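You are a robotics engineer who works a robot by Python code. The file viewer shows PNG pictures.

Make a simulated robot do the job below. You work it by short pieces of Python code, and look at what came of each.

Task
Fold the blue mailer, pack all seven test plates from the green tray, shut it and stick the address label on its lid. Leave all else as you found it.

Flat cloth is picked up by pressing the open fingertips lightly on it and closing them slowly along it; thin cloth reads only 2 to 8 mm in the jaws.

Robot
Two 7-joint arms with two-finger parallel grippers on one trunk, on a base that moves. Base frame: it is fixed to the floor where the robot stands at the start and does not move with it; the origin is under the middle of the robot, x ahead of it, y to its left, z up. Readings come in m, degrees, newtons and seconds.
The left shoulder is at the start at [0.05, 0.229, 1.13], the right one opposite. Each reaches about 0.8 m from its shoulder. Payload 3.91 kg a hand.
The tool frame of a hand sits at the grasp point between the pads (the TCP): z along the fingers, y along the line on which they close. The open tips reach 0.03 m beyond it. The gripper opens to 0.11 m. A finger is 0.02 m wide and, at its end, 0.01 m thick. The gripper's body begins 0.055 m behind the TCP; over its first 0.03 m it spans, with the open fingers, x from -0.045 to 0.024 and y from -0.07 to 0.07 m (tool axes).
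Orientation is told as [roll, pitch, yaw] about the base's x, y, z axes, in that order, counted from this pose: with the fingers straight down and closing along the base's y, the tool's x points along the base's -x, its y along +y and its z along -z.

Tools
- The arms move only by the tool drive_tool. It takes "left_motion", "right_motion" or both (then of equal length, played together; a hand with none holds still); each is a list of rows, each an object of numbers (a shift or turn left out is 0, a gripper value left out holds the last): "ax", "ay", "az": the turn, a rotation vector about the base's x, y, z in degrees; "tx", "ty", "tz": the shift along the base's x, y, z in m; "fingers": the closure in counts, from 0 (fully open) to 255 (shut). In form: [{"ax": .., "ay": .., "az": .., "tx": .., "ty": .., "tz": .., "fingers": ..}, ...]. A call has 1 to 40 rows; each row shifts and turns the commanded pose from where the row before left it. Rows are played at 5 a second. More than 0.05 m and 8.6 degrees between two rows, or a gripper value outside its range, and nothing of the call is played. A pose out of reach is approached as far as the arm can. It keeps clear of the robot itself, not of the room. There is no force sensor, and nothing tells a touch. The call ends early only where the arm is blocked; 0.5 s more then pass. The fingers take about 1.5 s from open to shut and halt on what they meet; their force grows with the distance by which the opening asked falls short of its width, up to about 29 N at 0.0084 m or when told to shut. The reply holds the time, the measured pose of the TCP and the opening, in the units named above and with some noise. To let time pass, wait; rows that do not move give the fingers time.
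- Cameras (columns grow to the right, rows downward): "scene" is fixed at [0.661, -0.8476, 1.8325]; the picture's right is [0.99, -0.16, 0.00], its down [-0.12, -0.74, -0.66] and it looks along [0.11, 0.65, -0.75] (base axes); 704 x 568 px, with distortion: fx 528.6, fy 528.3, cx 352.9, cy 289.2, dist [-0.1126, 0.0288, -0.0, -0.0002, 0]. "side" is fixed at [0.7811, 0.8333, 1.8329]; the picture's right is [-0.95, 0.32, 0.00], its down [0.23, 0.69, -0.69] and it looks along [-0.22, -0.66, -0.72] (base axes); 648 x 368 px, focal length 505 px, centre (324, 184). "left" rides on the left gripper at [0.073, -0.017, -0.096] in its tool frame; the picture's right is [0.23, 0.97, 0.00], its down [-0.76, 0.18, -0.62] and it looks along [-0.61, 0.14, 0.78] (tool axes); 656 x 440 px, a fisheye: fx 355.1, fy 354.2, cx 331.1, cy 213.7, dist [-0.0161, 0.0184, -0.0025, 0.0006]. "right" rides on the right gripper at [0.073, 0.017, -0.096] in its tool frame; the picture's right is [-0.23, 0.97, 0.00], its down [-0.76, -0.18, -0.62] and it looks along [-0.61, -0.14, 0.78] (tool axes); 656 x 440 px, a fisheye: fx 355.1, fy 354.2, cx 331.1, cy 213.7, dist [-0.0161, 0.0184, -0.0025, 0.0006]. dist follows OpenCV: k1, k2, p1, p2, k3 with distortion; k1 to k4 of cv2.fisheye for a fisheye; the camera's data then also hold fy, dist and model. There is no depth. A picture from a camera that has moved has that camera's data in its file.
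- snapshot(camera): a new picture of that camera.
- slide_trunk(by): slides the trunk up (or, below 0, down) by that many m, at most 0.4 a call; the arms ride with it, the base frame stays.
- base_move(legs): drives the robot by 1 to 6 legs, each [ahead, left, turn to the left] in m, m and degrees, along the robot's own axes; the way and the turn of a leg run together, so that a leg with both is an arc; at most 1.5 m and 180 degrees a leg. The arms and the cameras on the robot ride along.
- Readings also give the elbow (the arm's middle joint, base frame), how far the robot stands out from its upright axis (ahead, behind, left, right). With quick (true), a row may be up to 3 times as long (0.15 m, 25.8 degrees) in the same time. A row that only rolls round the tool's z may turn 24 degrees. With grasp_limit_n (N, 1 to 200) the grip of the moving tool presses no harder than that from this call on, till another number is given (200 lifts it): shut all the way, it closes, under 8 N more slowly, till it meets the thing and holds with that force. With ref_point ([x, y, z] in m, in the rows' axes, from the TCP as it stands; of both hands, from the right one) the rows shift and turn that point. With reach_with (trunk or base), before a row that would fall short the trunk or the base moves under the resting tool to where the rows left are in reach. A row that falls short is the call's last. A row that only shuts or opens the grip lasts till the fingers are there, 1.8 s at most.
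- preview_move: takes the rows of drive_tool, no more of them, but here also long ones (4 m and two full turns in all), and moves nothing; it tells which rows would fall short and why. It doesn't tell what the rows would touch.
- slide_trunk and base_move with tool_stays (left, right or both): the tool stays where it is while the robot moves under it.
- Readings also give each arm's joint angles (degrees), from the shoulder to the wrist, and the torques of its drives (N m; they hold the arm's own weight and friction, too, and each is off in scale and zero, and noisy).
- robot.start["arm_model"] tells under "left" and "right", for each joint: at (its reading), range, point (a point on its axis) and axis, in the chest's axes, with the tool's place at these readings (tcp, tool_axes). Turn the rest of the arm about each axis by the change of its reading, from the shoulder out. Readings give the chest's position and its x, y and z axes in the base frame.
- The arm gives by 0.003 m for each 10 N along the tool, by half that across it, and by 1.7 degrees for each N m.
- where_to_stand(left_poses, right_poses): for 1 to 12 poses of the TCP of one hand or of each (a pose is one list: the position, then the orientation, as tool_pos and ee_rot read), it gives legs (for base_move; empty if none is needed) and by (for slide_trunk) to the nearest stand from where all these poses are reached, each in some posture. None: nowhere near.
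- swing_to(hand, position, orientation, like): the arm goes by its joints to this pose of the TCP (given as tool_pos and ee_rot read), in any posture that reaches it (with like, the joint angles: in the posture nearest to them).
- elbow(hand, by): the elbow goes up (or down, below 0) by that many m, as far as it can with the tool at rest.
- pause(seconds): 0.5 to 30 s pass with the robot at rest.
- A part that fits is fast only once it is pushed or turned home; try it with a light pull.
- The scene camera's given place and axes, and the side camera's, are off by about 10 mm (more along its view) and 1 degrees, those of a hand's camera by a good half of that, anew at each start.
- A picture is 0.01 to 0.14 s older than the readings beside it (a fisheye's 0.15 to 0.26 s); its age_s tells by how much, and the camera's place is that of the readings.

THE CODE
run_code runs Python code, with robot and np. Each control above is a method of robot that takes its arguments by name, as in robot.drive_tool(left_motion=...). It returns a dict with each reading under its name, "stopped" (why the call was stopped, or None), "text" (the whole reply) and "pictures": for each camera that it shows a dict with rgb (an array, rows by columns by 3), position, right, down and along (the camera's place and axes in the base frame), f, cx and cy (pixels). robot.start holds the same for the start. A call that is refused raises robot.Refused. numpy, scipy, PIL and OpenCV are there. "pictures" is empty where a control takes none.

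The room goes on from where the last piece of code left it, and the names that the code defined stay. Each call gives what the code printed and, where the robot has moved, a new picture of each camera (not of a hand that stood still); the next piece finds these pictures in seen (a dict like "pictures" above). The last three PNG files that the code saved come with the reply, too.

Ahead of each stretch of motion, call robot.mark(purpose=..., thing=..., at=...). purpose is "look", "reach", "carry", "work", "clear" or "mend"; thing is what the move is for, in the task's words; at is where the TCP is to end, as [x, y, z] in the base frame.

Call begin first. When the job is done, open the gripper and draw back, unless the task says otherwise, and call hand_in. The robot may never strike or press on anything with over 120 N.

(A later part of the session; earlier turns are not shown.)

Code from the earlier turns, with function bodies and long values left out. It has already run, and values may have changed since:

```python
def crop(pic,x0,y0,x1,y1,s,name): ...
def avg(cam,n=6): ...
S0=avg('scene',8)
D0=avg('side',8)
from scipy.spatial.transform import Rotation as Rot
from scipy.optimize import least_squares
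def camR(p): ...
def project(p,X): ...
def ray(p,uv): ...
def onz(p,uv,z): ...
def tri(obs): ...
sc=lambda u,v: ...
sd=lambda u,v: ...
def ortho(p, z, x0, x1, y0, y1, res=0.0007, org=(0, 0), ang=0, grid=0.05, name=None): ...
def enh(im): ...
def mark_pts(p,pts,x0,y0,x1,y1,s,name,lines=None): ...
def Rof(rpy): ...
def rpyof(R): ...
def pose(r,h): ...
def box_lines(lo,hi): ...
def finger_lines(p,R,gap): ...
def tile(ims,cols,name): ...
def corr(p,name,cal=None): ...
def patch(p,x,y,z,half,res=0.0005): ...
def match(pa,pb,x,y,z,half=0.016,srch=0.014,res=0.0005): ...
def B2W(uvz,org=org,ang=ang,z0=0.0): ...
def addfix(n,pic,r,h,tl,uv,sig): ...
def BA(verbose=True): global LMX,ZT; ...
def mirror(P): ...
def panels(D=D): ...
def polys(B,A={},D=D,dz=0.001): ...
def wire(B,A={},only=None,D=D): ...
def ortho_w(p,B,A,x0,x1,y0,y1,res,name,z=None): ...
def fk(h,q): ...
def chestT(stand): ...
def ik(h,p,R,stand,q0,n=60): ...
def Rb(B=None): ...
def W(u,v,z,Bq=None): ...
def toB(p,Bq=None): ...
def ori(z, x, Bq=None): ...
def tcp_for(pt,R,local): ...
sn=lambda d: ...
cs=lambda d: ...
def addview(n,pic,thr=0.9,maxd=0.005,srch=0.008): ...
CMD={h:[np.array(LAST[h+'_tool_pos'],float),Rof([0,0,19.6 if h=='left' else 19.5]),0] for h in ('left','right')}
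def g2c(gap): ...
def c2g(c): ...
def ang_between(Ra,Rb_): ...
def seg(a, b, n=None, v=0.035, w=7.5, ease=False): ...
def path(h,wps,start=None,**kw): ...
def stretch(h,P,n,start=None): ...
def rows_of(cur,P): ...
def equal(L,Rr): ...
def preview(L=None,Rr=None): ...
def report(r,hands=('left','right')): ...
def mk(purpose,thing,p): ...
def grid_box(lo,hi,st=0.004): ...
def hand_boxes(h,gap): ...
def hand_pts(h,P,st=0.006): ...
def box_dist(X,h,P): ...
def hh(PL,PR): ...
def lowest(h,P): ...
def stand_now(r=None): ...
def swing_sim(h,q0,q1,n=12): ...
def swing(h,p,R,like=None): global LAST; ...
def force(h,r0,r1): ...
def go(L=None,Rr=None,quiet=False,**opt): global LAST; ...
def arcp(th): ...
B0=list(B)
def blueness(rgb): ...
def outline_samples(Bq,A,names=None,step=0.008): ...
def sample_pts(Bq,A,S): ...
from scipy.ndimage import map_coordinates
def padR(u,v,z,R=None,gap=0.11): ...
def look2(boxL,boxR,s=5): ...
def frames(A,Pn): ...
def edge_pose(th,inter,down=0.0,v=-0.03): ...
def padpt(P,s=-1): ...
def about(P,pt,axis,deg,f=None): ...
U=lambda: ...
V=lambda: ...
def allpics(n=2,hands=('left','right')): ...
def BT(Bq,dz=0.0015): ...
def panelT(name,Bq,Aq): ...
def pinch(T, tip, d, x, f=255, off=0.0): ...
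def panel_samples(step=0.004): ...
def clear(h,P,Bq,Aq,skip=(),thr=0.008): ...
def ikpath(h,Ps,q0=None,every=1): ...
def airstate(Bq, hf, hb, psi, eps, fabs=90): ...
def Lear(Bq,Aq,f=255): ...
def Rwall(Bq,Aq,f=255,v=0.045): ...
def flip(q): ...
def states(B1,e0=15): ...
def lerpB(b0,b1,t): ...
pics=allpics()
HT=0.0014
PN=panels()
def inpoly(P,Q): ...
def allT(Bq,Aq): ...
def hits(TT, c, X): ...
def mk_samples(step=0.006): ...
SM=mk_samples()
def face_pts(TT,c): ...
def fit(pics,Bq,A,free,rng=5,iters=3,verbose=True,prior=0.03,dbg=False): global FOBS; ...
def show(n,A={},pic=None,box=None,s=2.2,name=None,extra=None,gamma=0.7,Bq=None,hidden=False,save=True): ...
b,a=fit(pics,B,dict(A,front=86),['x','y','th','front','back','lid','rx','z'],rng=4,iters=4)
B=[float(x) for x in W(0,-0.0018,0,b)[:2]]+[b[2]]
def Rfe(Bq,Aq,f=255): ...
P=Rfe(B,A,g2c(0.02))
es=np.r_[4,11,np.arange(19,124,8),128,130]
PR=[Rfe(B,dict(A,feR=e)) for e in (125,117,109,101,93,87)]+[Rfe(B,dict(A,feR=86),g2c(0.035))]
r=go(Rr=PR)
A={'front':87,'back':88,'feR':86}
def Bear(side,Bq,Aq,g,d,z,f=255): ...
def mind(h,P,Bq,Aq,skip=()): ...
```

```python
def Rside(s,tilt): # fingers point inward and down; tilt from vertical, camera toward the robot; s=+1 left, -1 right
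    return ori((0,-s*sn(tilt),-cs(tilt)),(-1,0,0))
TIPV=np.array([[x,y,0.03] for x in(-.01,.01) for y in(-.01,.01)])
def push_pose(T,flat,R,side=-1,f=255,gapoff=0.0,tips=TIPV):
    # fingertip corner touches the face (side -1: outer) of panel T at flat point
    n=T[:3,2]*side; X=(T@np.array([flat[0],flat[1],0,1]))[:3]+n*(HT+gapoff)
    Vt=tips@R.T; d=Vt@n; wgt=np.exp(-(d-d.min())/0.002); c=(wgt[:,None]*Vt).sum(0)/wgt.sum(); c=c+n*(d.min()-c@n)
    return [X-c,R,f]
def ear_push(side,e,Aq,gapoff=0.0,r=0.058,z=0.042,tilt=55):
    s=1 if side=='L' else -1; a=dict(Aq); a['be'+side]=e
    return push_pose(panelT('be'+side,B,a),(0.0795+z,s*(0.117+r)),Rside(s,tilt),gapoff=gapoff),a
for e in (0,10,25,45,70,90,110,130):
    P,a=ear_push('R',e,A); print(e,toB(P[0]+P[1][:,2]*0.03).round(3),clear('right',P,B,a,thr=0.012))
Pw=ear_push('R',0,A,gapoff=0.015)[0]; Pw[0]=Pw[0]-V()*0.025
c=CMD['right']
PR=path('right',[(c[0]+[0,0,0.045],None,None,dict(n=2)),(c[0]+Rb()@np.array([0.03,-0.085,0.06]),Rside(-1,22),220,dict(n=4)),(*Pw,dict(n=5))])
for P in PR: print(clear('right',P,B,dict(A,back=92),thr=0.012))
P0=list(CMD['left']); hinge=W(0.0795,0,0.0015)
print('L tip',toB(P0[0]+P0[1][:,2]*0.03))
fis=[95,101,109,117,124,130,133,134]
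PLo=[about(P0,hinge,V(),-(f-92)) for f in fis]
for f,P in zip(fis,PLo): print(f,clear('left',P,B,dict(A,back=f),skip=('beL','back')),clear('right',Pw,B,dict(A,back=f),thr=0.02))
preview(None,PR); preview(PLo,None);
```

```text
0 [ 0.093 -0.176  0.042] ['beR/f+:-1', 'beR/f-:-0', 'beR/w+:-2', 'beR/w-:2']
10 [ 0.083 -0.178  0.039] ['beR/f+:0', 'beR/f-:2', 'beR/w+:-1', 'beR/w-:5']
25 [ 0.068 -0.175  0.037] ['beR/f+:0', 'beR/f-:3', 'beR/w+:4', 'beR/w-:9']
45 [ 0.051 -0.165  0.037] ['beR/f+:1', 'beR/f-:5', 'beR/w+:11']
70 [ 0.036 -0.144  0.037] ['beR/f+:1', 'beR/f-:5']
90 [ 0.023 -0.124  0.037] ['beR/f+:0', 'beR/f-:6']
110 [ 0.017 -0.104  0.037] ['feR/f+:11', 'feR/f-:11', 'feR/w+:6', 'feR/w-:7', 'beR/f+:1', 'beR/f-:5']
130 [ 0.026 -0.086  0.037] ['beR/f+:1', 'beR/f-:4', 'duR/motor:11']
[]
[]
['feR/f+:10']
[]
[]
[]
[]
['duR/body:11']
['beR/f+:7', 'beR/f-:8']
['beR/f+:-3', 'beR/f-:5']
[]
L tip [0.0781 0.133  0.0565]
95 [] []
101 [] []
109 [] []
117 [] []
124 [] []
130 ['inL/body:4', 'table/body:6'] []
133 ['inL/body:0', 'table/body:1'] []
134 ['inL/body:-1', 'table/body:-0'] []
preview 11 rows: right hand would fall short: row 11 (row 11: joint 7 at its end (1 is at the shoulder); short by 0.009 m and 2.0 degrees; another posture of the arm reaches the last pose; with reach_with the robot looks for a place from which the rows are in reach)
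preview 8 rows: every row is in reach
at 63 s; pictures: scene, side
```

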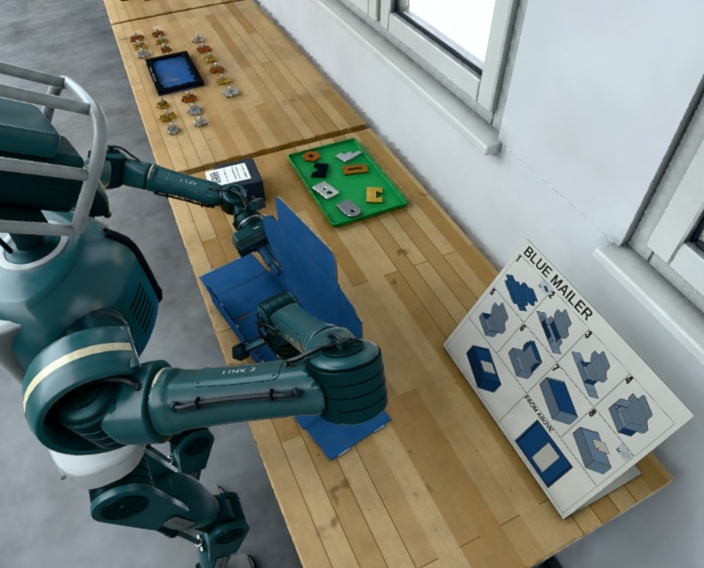

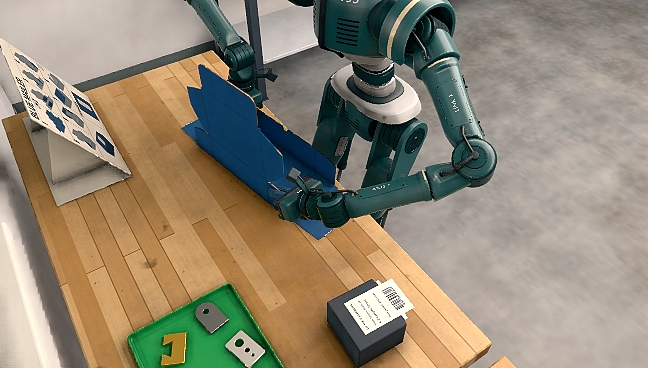

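```python
def Rside(s,tilt,rho=90,yaw=0): # rho: 0 camera up/inward, 90 camera toward the robot
    z=np.array([0,-s*sn(tilt),-cs(tilt)]); up=np.array([0,-s*cs(tilt),sn(tilt)]); x=up*cs(rho)+np.array([-1,0,0])*sn(rho)
    Y=Rot.from_euler('z',yaw*s,degrees=True).as_matrix()
    return ori(Y@z,Y@x)
def ear_push(side,e,Aq,gapoff=0.0,r=0.056,z=0.042,tilt=57,rho=0):
    s=1 if side=='L' else -1; a=dict(Aq); a['be'+side]=e
    return push_pose(panelT('be'+side,B,a),(0.0795+z,s*(0.117+r)),Rside(s,tilt,rho),gapoff=gapoff),a
for rho in (0,45,60):
    print('rho',rho)
    for e in (0,25,70,110,130):
        P,a=ear_push('R',e,A,rho=rho); print(' ',e,[x for x in clear('right',P,B,a,thr=0.012) if not x.startswith('beR/f')],ikpath('right',[P],q0=[70,45,-90,90,-60,60,-90]))
for tilt,v,z in ((50,-0.27,0.01),(30,-0.245,0.07),(10,-0.19,0.125),(0,-0.13,0.14),(0,-0.085,0.09),(0,-0.115,0.02)):
    print(tilt,v,z,[ikpath('right',[[W(0,v,z)-Rside(-1,tilt,rho)[:,2]*0.03,Rside(-1,tilt,rho)]],q0=[70,45,-90,90,-60,60,-90])[0] for rho in (0,90)])
```

```text
rho 0
  0 ['beR/w+:9', 'beR/w-:-1'] [([58, 48, -78, 76, -46, 63, -94], np.float64(0.0))]
  25 ['beR/w-:7'] [([56, 52, -78, 81, -47, 61, -93], np.float64(0.0))]
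  70 [] [([54, 55, -79, 92, -50, 54, -89], np.float64(0.0))]
  110 ['duR/body:7'] [([53, 54, -81, 99, -54, 47, -83], np.float64(0.0))]
  130 ['duR/body:-4'] [([54, 51, -81, 98, -56, 46, -81], np.float64(0.0))]
rho 45
  0 ['beR/w+:3', 'beR/w-:-3'] [([52, 46, -67, 75, -54, 67, -135], np.float64(0.0))]
  25 ['beR/w+:9', 'beR/w-:4'] [([50, 50, -67, 82, -54, 64, -134], np.float64(0.0))]
  70 [] [([46, 54, -69, 93, -56, 57, -131], np.float64(0.0))]
  110 ['feR/w-:12', 'duR/body:-4'] [([47, 52, -71, 97, -60, 52, -125], np.float64(0.0))]
  130 ['duR/body:-8'] [([49, 50, -73, 99, -62, 49, -121], np.float64(0.0))]
rho 60
  0 ['beR/w+:0', 'beR/w-:-3'] [([49, 46, -61, 75, -58, 69, -148], np.float64(0.0))]
  25 ['beR/w+:6', 'beR/w-:4'] [([46, 49, -62, 82, -58, 66, -147], np.float64(0.0))]
  70 [] [([42, 53, -63, 92, -59, 59, -144], np.float64(0.0))]
  110 ['feR/f-:12', 'feR/w-:8', 'duR/body:4'] [([44, 52, -67, 98, -63, 53, -138], np.float64(0.0))]
  130 ['feR/w-:11', 'duR/body:1'] [([45, 50, -69, 99, -64, 51, -135], np.float64(0.0))]
50 -0.27 0.01 [([52, 67, -80, 87, -48, 62, -101], np.float64(0.0)), ([15, 50, -20, 87, -78, 85, -171], np.float64(0.0433))]
30 -0.245 0.07 [([71, 69, -87, 108, -73, 63, -66], np.float64(0.0)), ([62, 69, -77, 108, -76, 66, -155], np.float64(0.0))]
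10 -0.19 0.125 [([90, 55, -95, 119, -87, 77, -34], np.float64(0.0)), ([87, 55, -91, 119, -88, 79, -124], np.float64(0.0))]
0 -0.13 0.14 [([98, 38, -101, 117, -87, 82, -18], np.float64(0.0)), ([96, 38, -99, 117, -88, 83, -108], np.float64(0.0))]
0 -0.085 0.09 [([92, 29, -103, 113, -93, 78, -12], np.float64(0.0)), ([90, 29, -102, 113, -94, 79, -102], np.float64(0.0))]
0 -0.115 0.02 [([81, 33, -105, 111, -104, 75, -16], np.float64(0.0)), ([80, 34, -104, 111, -105, 76, -106], np.float64(0.0))]
at 63 s; pictures: none, as the robot has not moved
```

```python
def ear_push(side,e,Aq,gapoff=0.0,r=0.056,z=0.04,tilt=60):
    s=1 if side=='L' else -1; a=dict(Aq); a['be'+side]=e
    return push_pose(panelT('be'+side,B,a),(0.0795+z,s*(0.117+r)),Rside(s,tilt,0,np.interp(e,[20,100],[0,12])),gapoff=gapoff),a
for e in (0,25,70,90,110,130):
    P,a=ear_push('R',e,A); print(e,toB(P[0]+P[1][:,2]*0.03).round(3),P[1][:,2]@Rb(),clear('right',P,B,a,thr=0.012))
Pw=ear_push('R',0,A,gapoff=0.02)[0]; Pw[0]=Pw[0]-V()*0.04+[0,0,0.01]
c=CMD['right']
PR=path('right',[(c[0]+[0,0,0.048],None,None,dict(n=2)),(c[0]+Rb()@np.array([0.04,-0.10,0.05]),Rside(-1,25,55),220,dict(n=5)),(*Pw,dict(n=9))])
bad=[clear('right',P,B,dict(A,back=92),thr=0.008) for P in PR]; print(bad)
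print([clear('right',Pw,B,dict(A,back=f),thr=0.015) for f in (84,92,110,134)])
if 'every row' in preview(None,PR) and not any(bad):
    mk('reach','blue mailer right back ear',Pw[0]); go(Rr=PR)
    mk('work','blue mailer back wall',PLo[-1][0]); r=go(PLo)
```

```text
0 [ 0.093 -0.174  0.04 ] [-0.     0.866 -0.5  ] ['beR/f+:9', 'beR/f-:-1', 'beR/w+:9', 'beR/w-:-1']
25 [ 0.069 -0.173  0.035] [ 0.0113  0.866  -0.5   ] ['beR/f+:9', 'beR/f-:0', 'beR/w-:7']
70 [ 0.038 -0.144  0.035] [ 0.113   0.8586 -0.5   ] ['beR/f+:5', 'beR/f-:0']
90 [ 0.031 -0.125  0.035] [ 0.1578  0.8515 -0.5   ] ['beR/f+:2', 'beR/f-:1']
110 [ 0.021 -0.103  0.035] [ 0.1801  0.8471 -0.5   ] ['feR/f-:10', 'feR/w-:11', 'beR/f+:0', 'beR/f-:2']
130 [ 0.026 -0.085  0.035] [ 0.1801  0.8471 -0.5   ] ['beR/f+:0', 'beR/f-:5', 'duR/body:9']
[[], [], [], [], [], [], [], [], [], [], [], [], [], [], [], []]
[[], [], [], []]
preview 16 rows: every row is in reach
t 67.1
 left  tcpB [0.077  0.1609 0.0692] err(mm) [-0.3  0.5  0.5] rot [0.  0.2 0.1] gap 0.0023 q [36, 62, -61, 98, -44, 46, -92] tq [7.86, 6.78, 5.79, 2.35, 0.07, -0.04, -0.07]
 right tcpB [ 0.1135 -0.2384  0.0655] err(mm) [0.9 1.3 1.1] rot [ 0.2 -0.   0.3] gap 0.0002 q [77, 46, -110, 63, -17, 67, -112] tq [15.11, 1.59, 4.72, -0.42, 0.63, 0.31, 0.04]
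t 69.1
 left  tcpB [0.0314 0.1605 0.0501] err(mm) [-1.5  0.1  0.2] rot [ 0.3 -0.1  0.3] gap 0.0023 q [4, 63, -40, 110, -38, 26, -146] tq [4.25, 8.39, 4.88, 2.88, 0.15, 0.23, -0.01]
 right tcpB [ 0.1131 -0.2406  0.0652] err(mm) [ 0.5 -0.9  0.8] rot [ 0.  -0.2  0.3] gap 0.0002 q [77, 46, -110, 63, -18, 67, -112] tq [14.93, 1.01, 4.93, -0.63, 0.77, 0.34, -0.02]
at 69 s; pictures: scene, right, left, side
```

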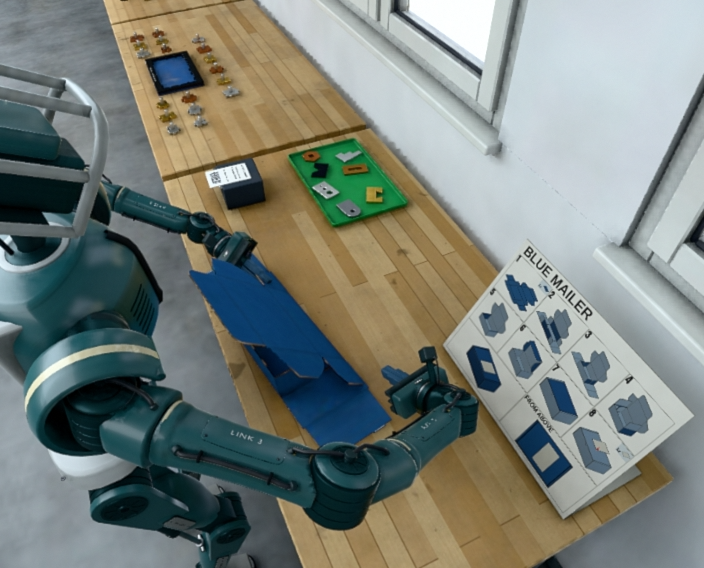

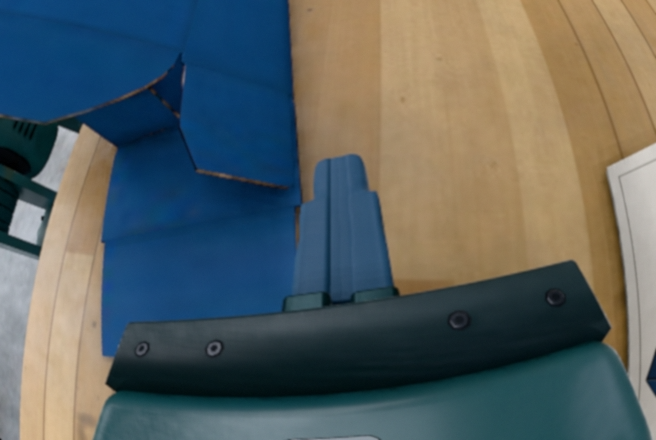

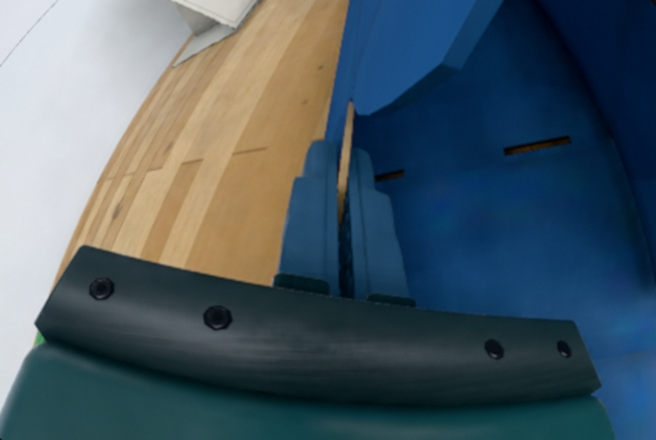

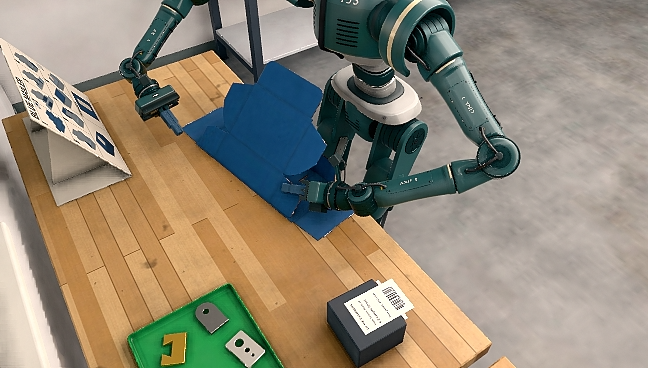

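```python
pics=allpics()
b,a=fit(pics,B,dict(A,back=134),['x','y','th','back','lid','ry','rx','z','front','feR'],rng=4,iters=4)
show('right',a,pic=pics['right'],Bq=b); show('side',a,pic=pics['side'],Bq=b,box=(150,40,390,270),s=5);
```

```text
fit [0.6288, -0.158, 26.1715] {'front': 86.6, 'back': 134.4, 'feR': 178.0, 'lid': -1.0, 'ry': -0.3, 'rx': -0.3, 'z': -2.2} n {'scene': 315, 'side': 284, 'left': 66, 'right': 120} med 0.38 sd {'x': 0.1, 'y': 0.2, 'th': 0.2, 'back': 0.6, 'lid': 0.9, 'ry': 0.6, 'rx': 0.3, 'z': 0.2, 'front': 1.1, 'feR': 2.7}
at 69 s; pictures: right.png, side.png
```

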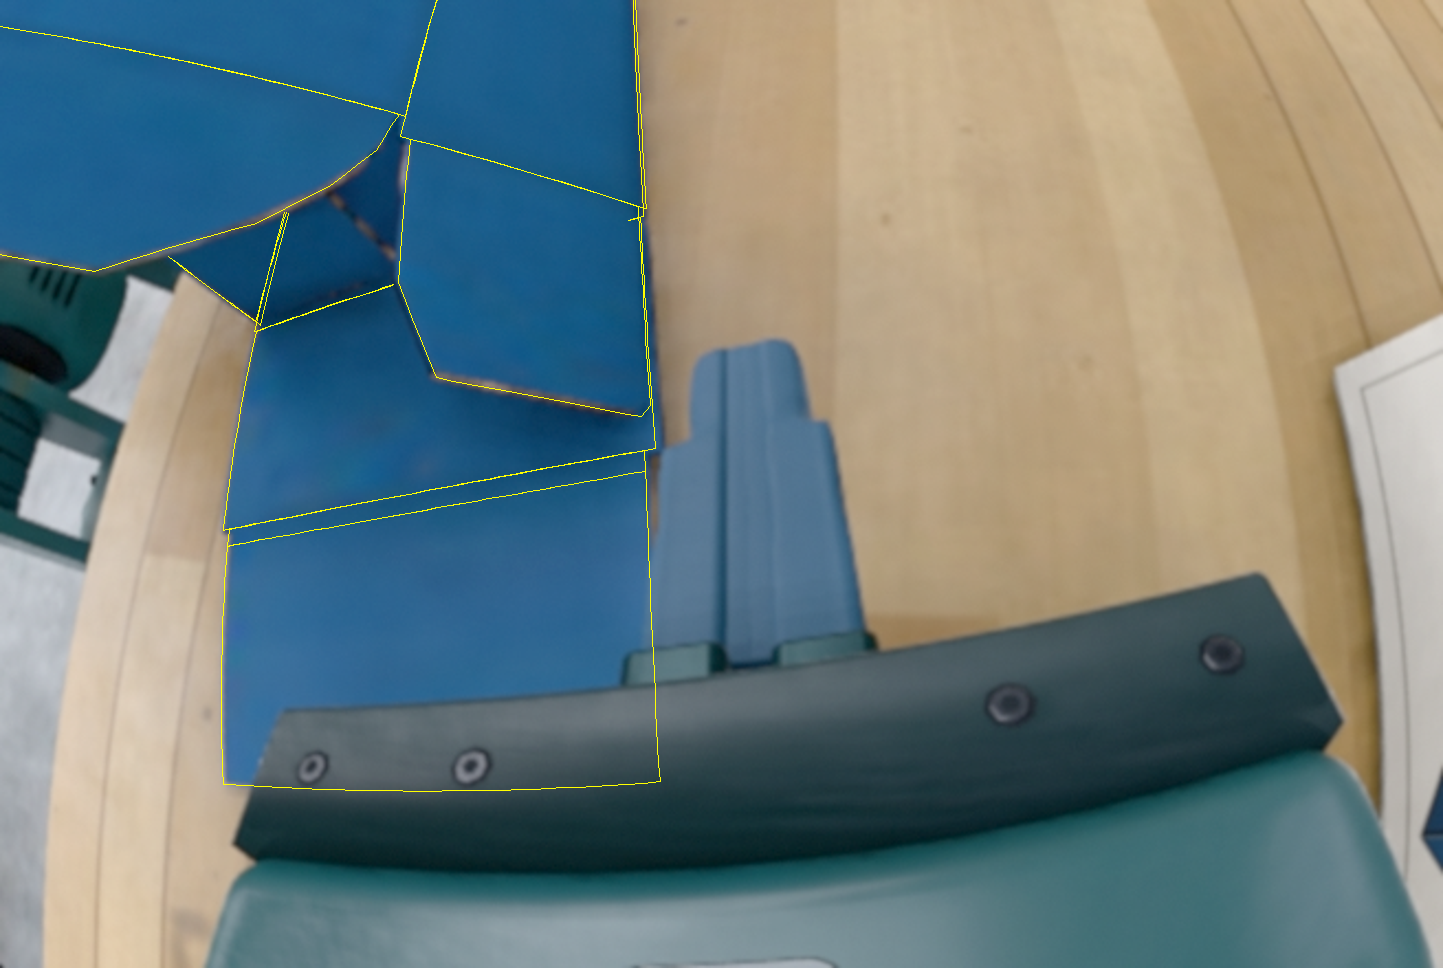

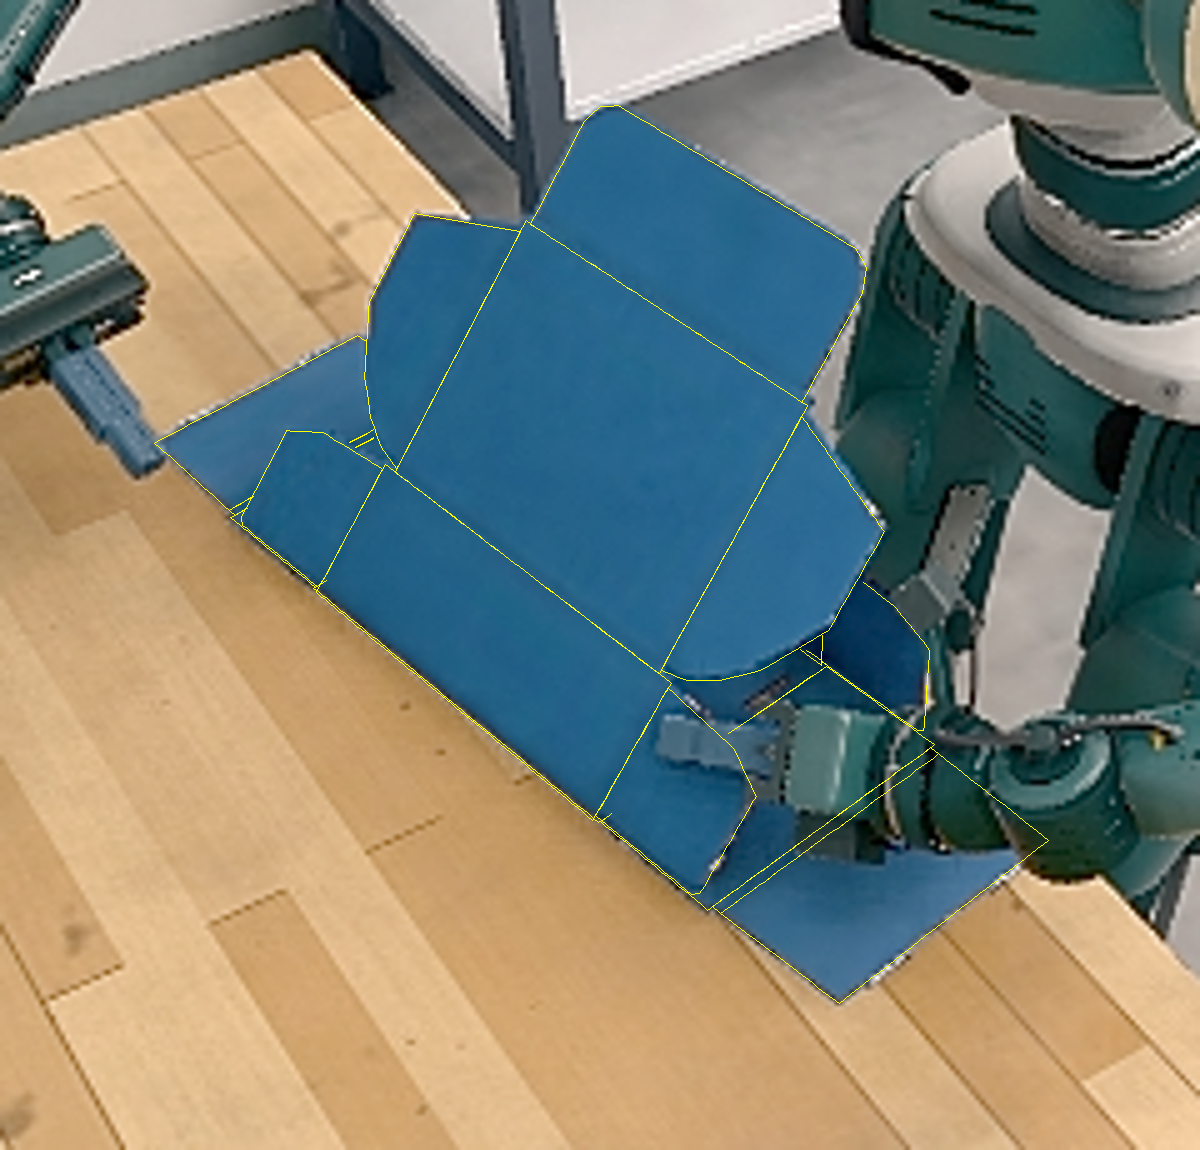

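```python
A={'front':86.5,'back':89,'feR':86}
def Wall(side,Bq,Aq,v=0.06,lean=25,f=255,z=0.038):
    s=1 if side=='L' else -1
    return pinch(panelT('front',Bq,Aq),(-0.0795-z,s*v),(cs(lean),-s*sn(lean),0),(0,-s,0),f)
PLr=[about(P0,hinge,V(),-(f-92)) for f in (136,131,123,115,107,99,92,89)]
fo=g2c(0.035); e=PLr[-1]; PLr.append([e[0],e[1],fo])
Ph=Wall('L',B,A,f=fo)
PLm=path('left',[(e[0]-e[1][:,2]*0.072,None,None,dict(n=3)),(W(0.0,0.19,0.125),Rside(1,45,0),None,dict(n=4)),(Ph[0]-Ph[1][:,2]*0.062,Ph[1],None,dict(n=4)),(*Ph,dict(n=3))],start=PLr[-1])
bad=[clear('left',P,B,A,thr=0.006) for P in PLm]; print(bad)
if 'every row' in preview(PLr+PLm,None) and not any(bad):
    mk('work','blue mailer back wall',PLr[-1][0]); go(PLr,quiet=True)
    mk('reach','blue mailer front wall (hold)',Ph[0]); go(PLm)
    pics=allpics()
    b,a=fit(pics,B,A,['x','y','th','back','lid','z','front','beL'],rng=4,iters=4)
    show('right',a,pic=pics['right'],Bq=b); show('left',a,pic=pics['left'],Bq=b)
```

```text
[[], [], [], [], [], [], [], [], [], [], [], [], [], []]
preview 23 rows: left hand would fall short: row 20 (row 20: joint 4 at its end (1 is at the shoulder); short by 0.017 m and 3.0 degrees; another posture of the arm reaches the last pose; with reach_with the robot looks for a place from which the rows are in reach)
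at 69 s; pictures: scene, side
```

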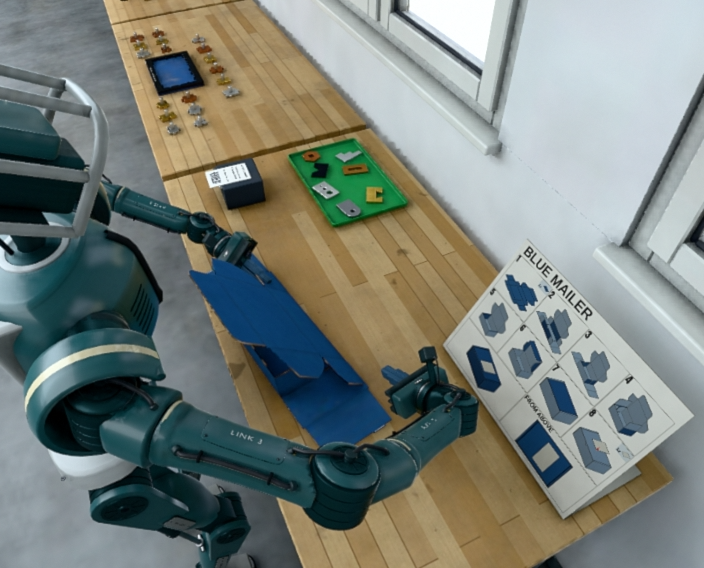

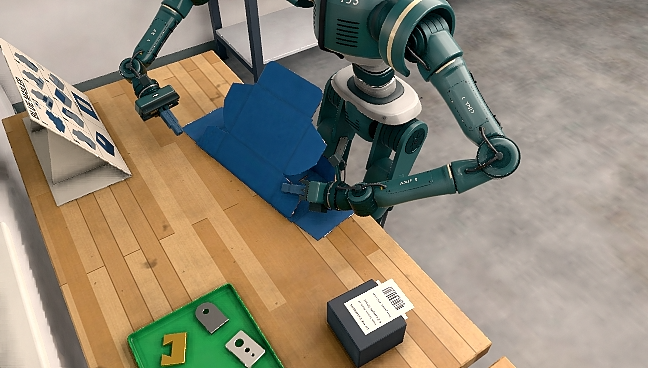

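```python
Bold=list(B); B2=[float(x) for x in W(0.04,0,0)[:2]]+[B[2]-3.0]
def carry(P,Ba,Bb): 
    M=BT(Bb)@np.linalg.inv(BT(Ba)); return [M[:3,:3]@P[0]+M[:3,3],M[:3,:3]@P[1],P[2]]
fl=(136,131,123,115,108,101,95,91,89); tl=(0,0,0.03,0.15,0.35,0.6,0.8,0.95,1)
PLr=[carry(about(P0,hinge,V(),-(f-92)),Bold,lerpB(Bold,B2,t)) for f,t in zip(fl,tl)]
PRr=[carry(CMD['right'],Bold,lerpB(Bold,B2,t)) for t in tl]
B=B2
e=PLr[-1]; Pop=[e[0],e[1],fo]; Ph=Wall('L',B,A,f=fo)
PLm=path('left',[(e[0]-e[1][:,2]*0.072,None,None,dict(n=3)),(W(0.0,0.19,0.125),Rside(1,45,0),None,dict(n=4)),(Ph[0]-Ph[1][:,2]*0.058,Ph[1],None,dict(n=4)),(*Ph,dict(n=3))],start=Pop)
bad=[clear('left',P,B,A,thr=0.006) for P in PLm]; print(bad)
if 'every row' in preview(PLr+[Pop]+PLm,PRr+[PRr[-1]]*(len(PLm)+1)) and not any(bad):
    mk('work','blue mailer back wall',PLr[-1][0]); go(PLr,PRr,quiet=True)
    mk('reach','blue mailer front wall (hold)',Ph[0]); go([Pop]+PLm[:11])
    pics=allpics()
    b,a=fit(pics,B,A,['x','y','th','back','lid','z','front','beL'],rng=6,iters=4)
    show('right',a,pic=pics['right'],Bq=b); show('left',a,pic=pics['left'],Bq=b)
```

```text
[[], [], [], [], [], [], [], [], [], ['front/f+:6'], [], [], [], []]
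preview 24 rows: every row is in reach
at 69 s; pictures: scene, side
```

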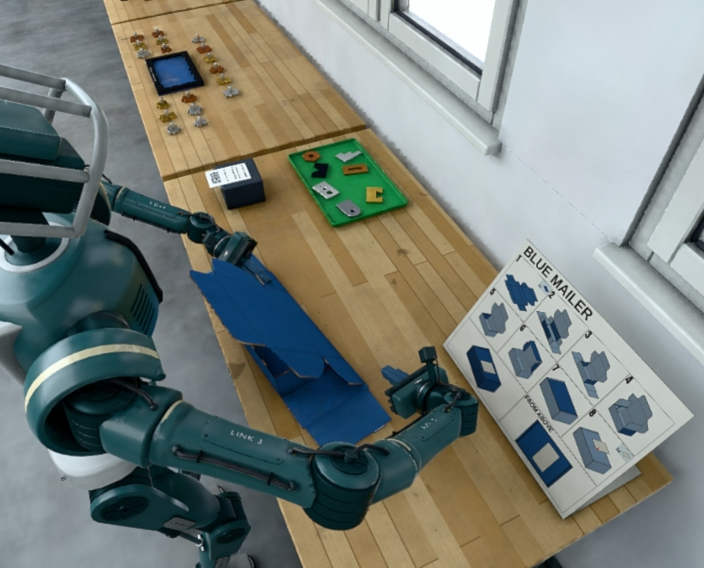

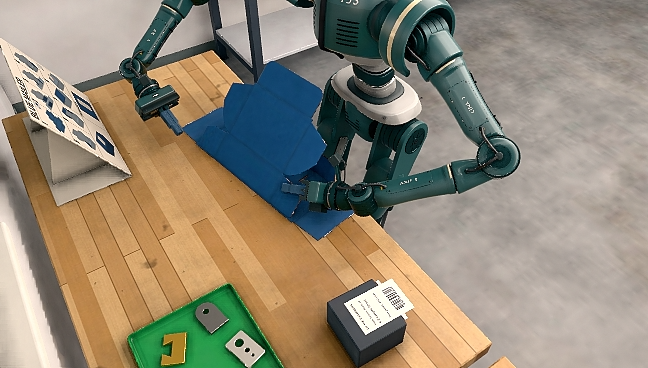

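```python
PLm=path('left',[(e[0]-e[1][:,2]*0.072,None,None,dict(n=3)),(W(0.0,0.19,0.13),Rside(1,45,0),None,dict(n=4)),(Ph[0]-Ph[1][:,2]*0.063,Ph[1],None,dict(n=4))],start=Pop)
bad=[clear('left',P,B,A,thr=0.006) for P in PLm]; print(bad)
if 'every row' in preview(PLr+[Pop]+PLm,PRr+[PRr[-1]]*(len(PLm)+1)) and not any(bad):
    mk('work','blue mailer back wall',PLr[-1][0]); go(PLr,PRr,quiet=True)
    mk('reach','blue mailer front wall (hold)',Ph[0]); go([Pop]+PLm)
    pics=allpics()
    b,a=fit(pics,B,A,['x','y','th','back','lid','z','front','beL'],rng=6,iters=4)
    show('right',a,pic=pics['right'],Bq=b); show('left',a,pic=pics['left'],Bq=b)
```

```text
[[], [], [], [], [], [], [], [], [], [], []]
preview 21 rows: every row is in reach
t 74.5
 left  tcpB [-0.0881  0.0996  0.1227] err(mm) [-1.1  0.3 -0.9] rot [ 0.2 -0.1  0.2] gap 0.0351 q [63, 57, -77, 137, -107, 68, -10] tq [8.26, 3.86, 5.93, 2.19, 0.13, -0.36, -0.03]
 right tcpB [ 0.1131 -0.2406  0.0637] err(mm) [ 0.5 -0.8 -0.7] rot [-0.1 -0.2  0.4] gap 0.0002 q [76, 42, -108, 56, -16, 68, -112] tq [15.31, 0.97, 4.69, -0.82, 0.78, 0.4, -0.05]
fit [0.6575, -0.1387, 20.1891] {'front': 84.7, 'back': 89.2, 'feR': 86.0, 'lid': 0.3, 'z': -2.2, 'beL': 4.1} n {'scene': 365, 'side': 351, 'left': 46, 'right': 138} med 0.37 sd {'x': 0.1, 'y': 0.2, 'th': 0.1, 'back': 0.2, 'lid': 0.3, 'z': 0.2, 'front': 0.2, 'beL': 0.5}
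at 75 s; pictures: scene, right, left, side, right.png, left.png
```

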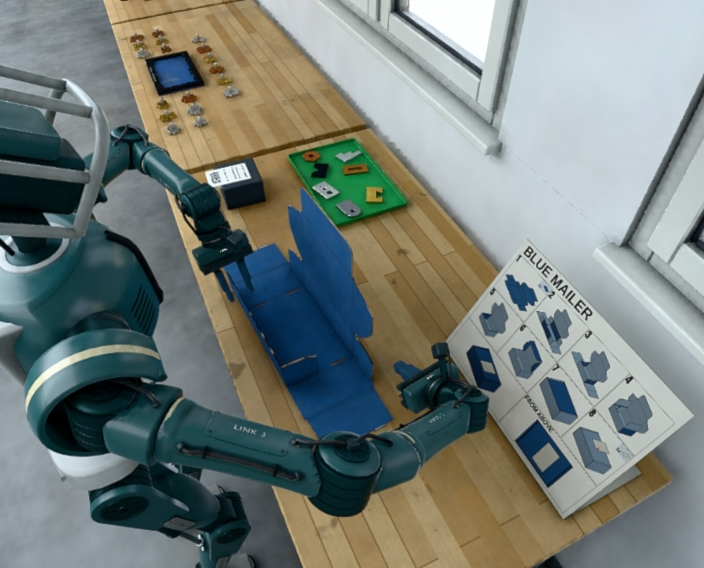

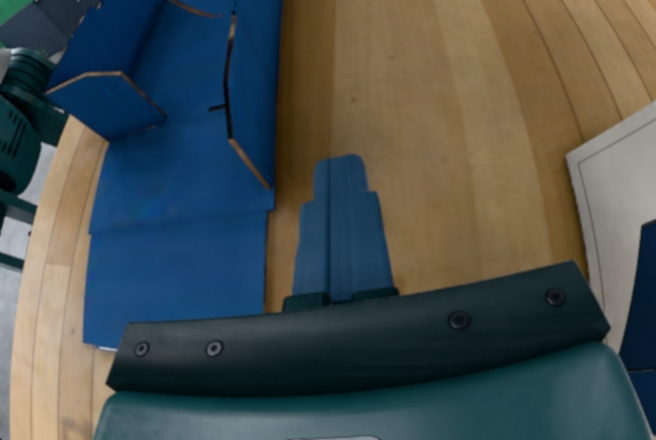

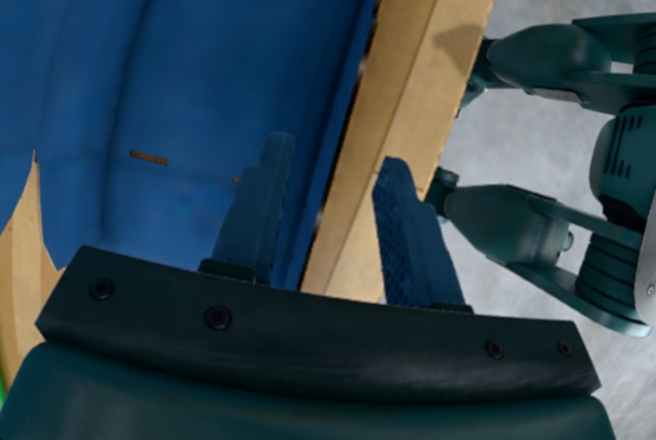

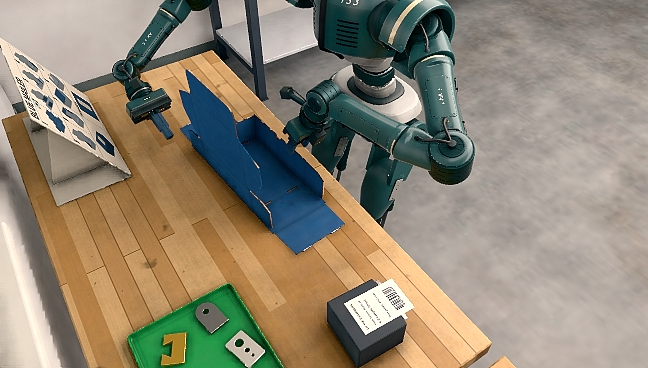

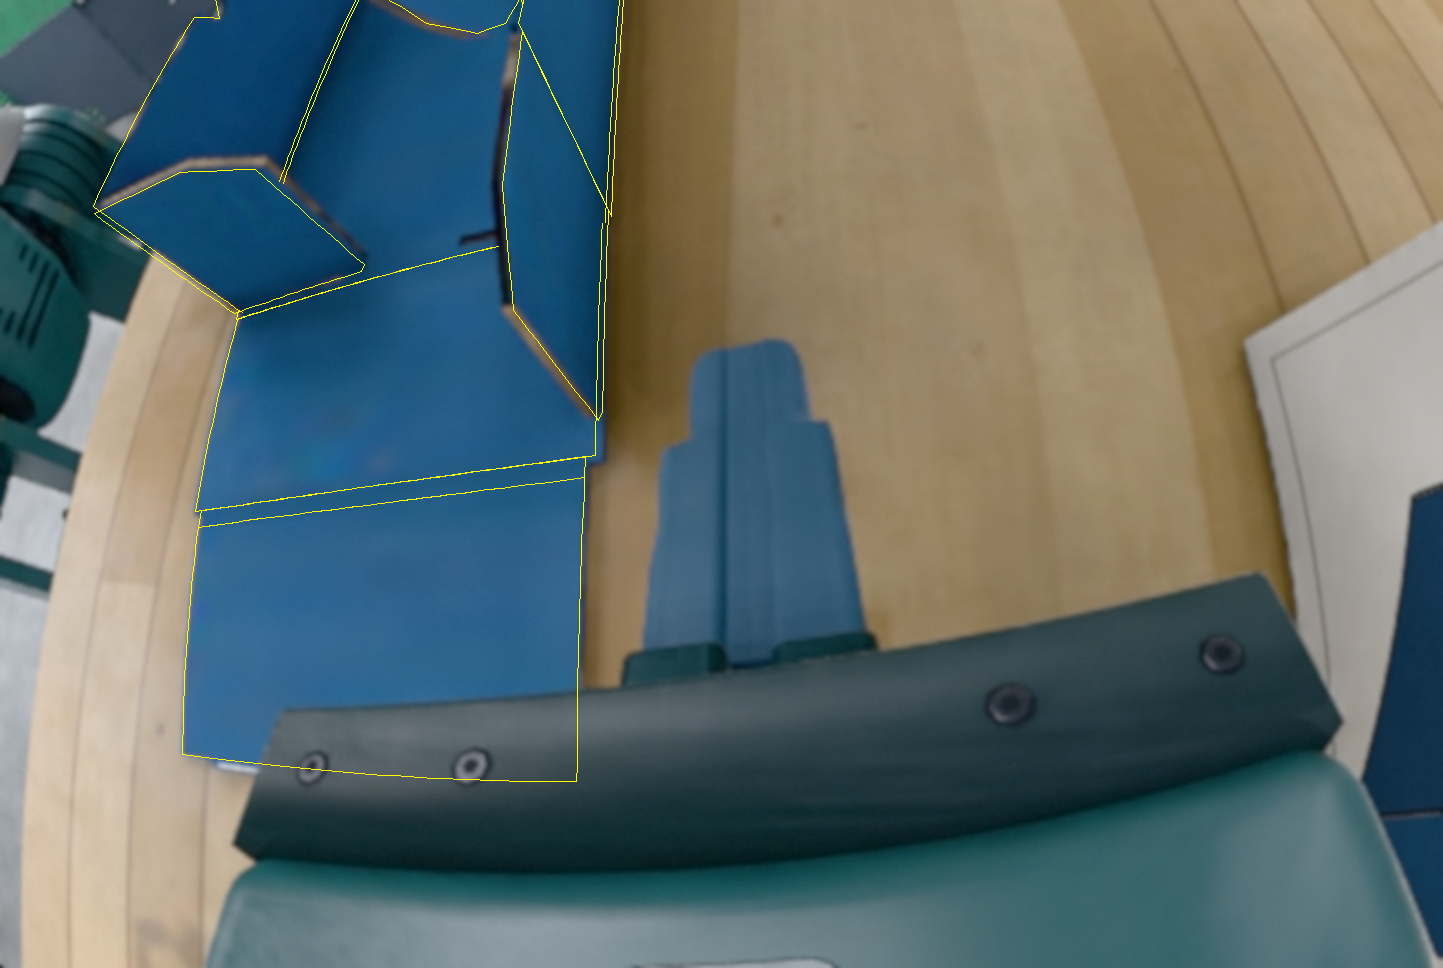

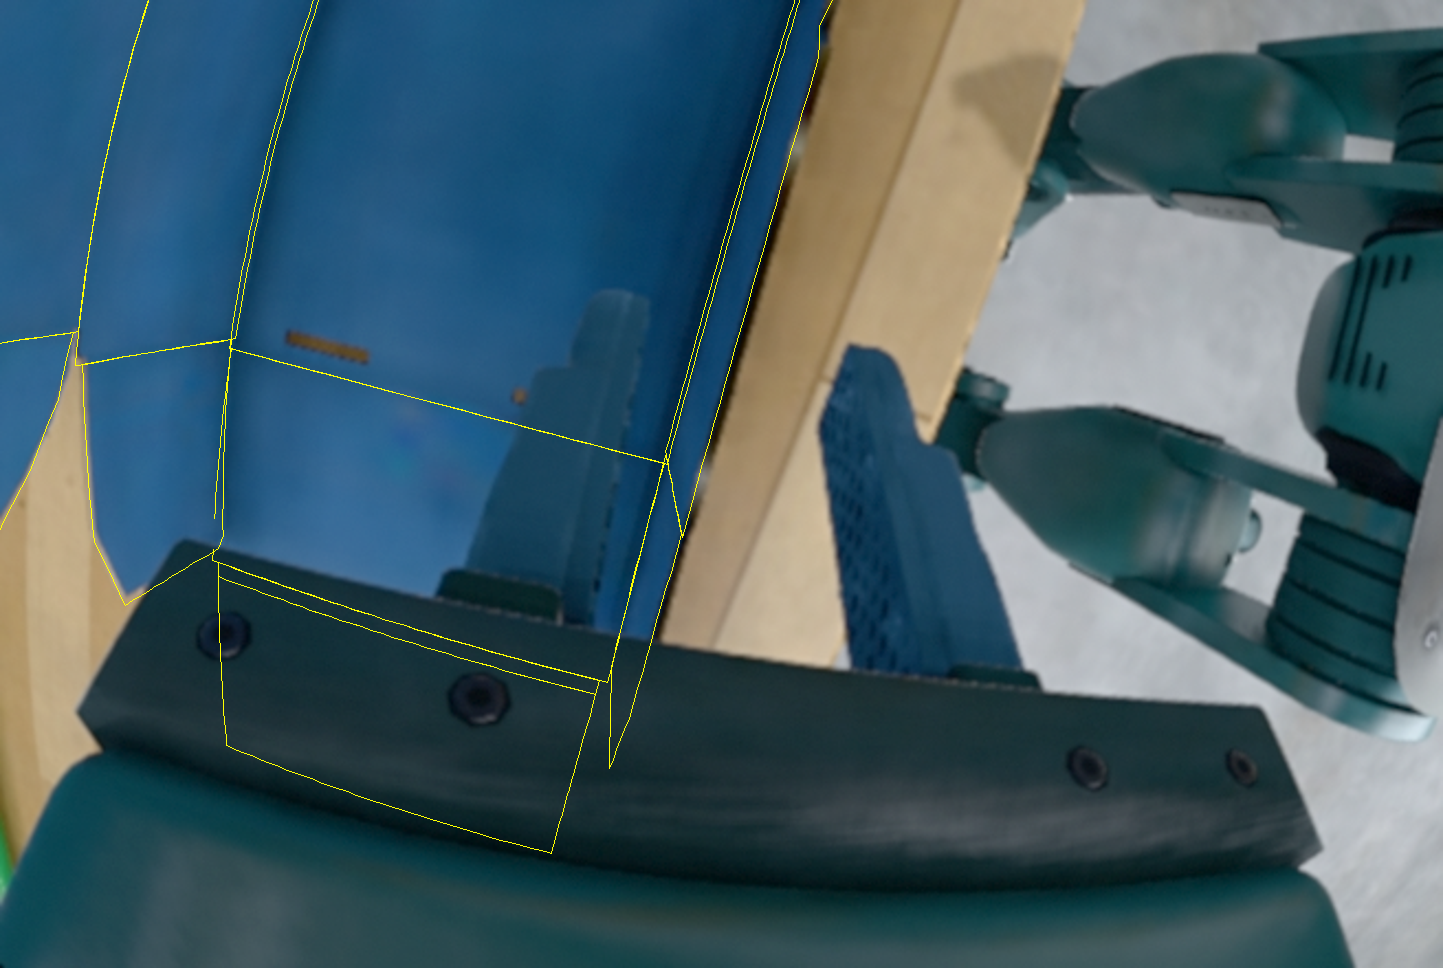

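```python
B=b; A={'front':85,'back':89,'feR':86,'beL':4}
Ph=Wall('L',B,A,f=fo)
PLm=path('left',[(*Ph,dict(n=3))])+[Wall('L',B,A)]
A['front']=88.5; PLm+=[Wall('L',B,A)]
P1=ear_push('R',0,A,gapoff=0.008)[0]
mk('reach','blue mailer front wall (hold)',Ph[0]); r=go(PLm,quiet=True); print(r['left_finger_gap'])
es=[3,12,23,35,47,59,71,83,95,107,118,127,132]
PR=path('right',[(*P1,dict(n=3))])+[ear_push('R',e,A)[0] for e in es]
print(min(hh(CMD['left'],p)[1] for p in PR))
if 'every row' in preview(None,PR):
    mk('work','blue mailer right back ear',PR[-1][0]); r=go(Rr=PR)
    pics=allpics(); show('right',dict(A,beR=132),pic=pics['right']); show('scene',dict(A,beR=132),pic=pics['scene'],box=(200,180,480,470),s=4)
```

```text
0.0026
0.155
preview 16 rows: every row is in reach
t 80.4
 left  tcpB [-0.0809  0.0744  0.0659] err(mm) [ 0.3  1.7 -0.8] rot [ 0.3 -0.   0.4] gap 0.0026 q [57, 52, -82, 129, -113, 64, -14] tq [8.73, 2.29, 6.11, 3.91, 0.19, -0.58, -0.05]
 right tcpB [ 0.0206 -0.1093  0.0491] err(mm) [-0.9 -0.5  0.3] rot [-0.2 -0.   0.4] gap 0.0002 q [75, 51, -113, 103, -22, 16, -98] tq [12.46, 0.7, 5.62, 1.91, 0.27, 0.2, 0.01]
at 80 s; pictures: scene, right, left, side, right.png, scene.png
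```

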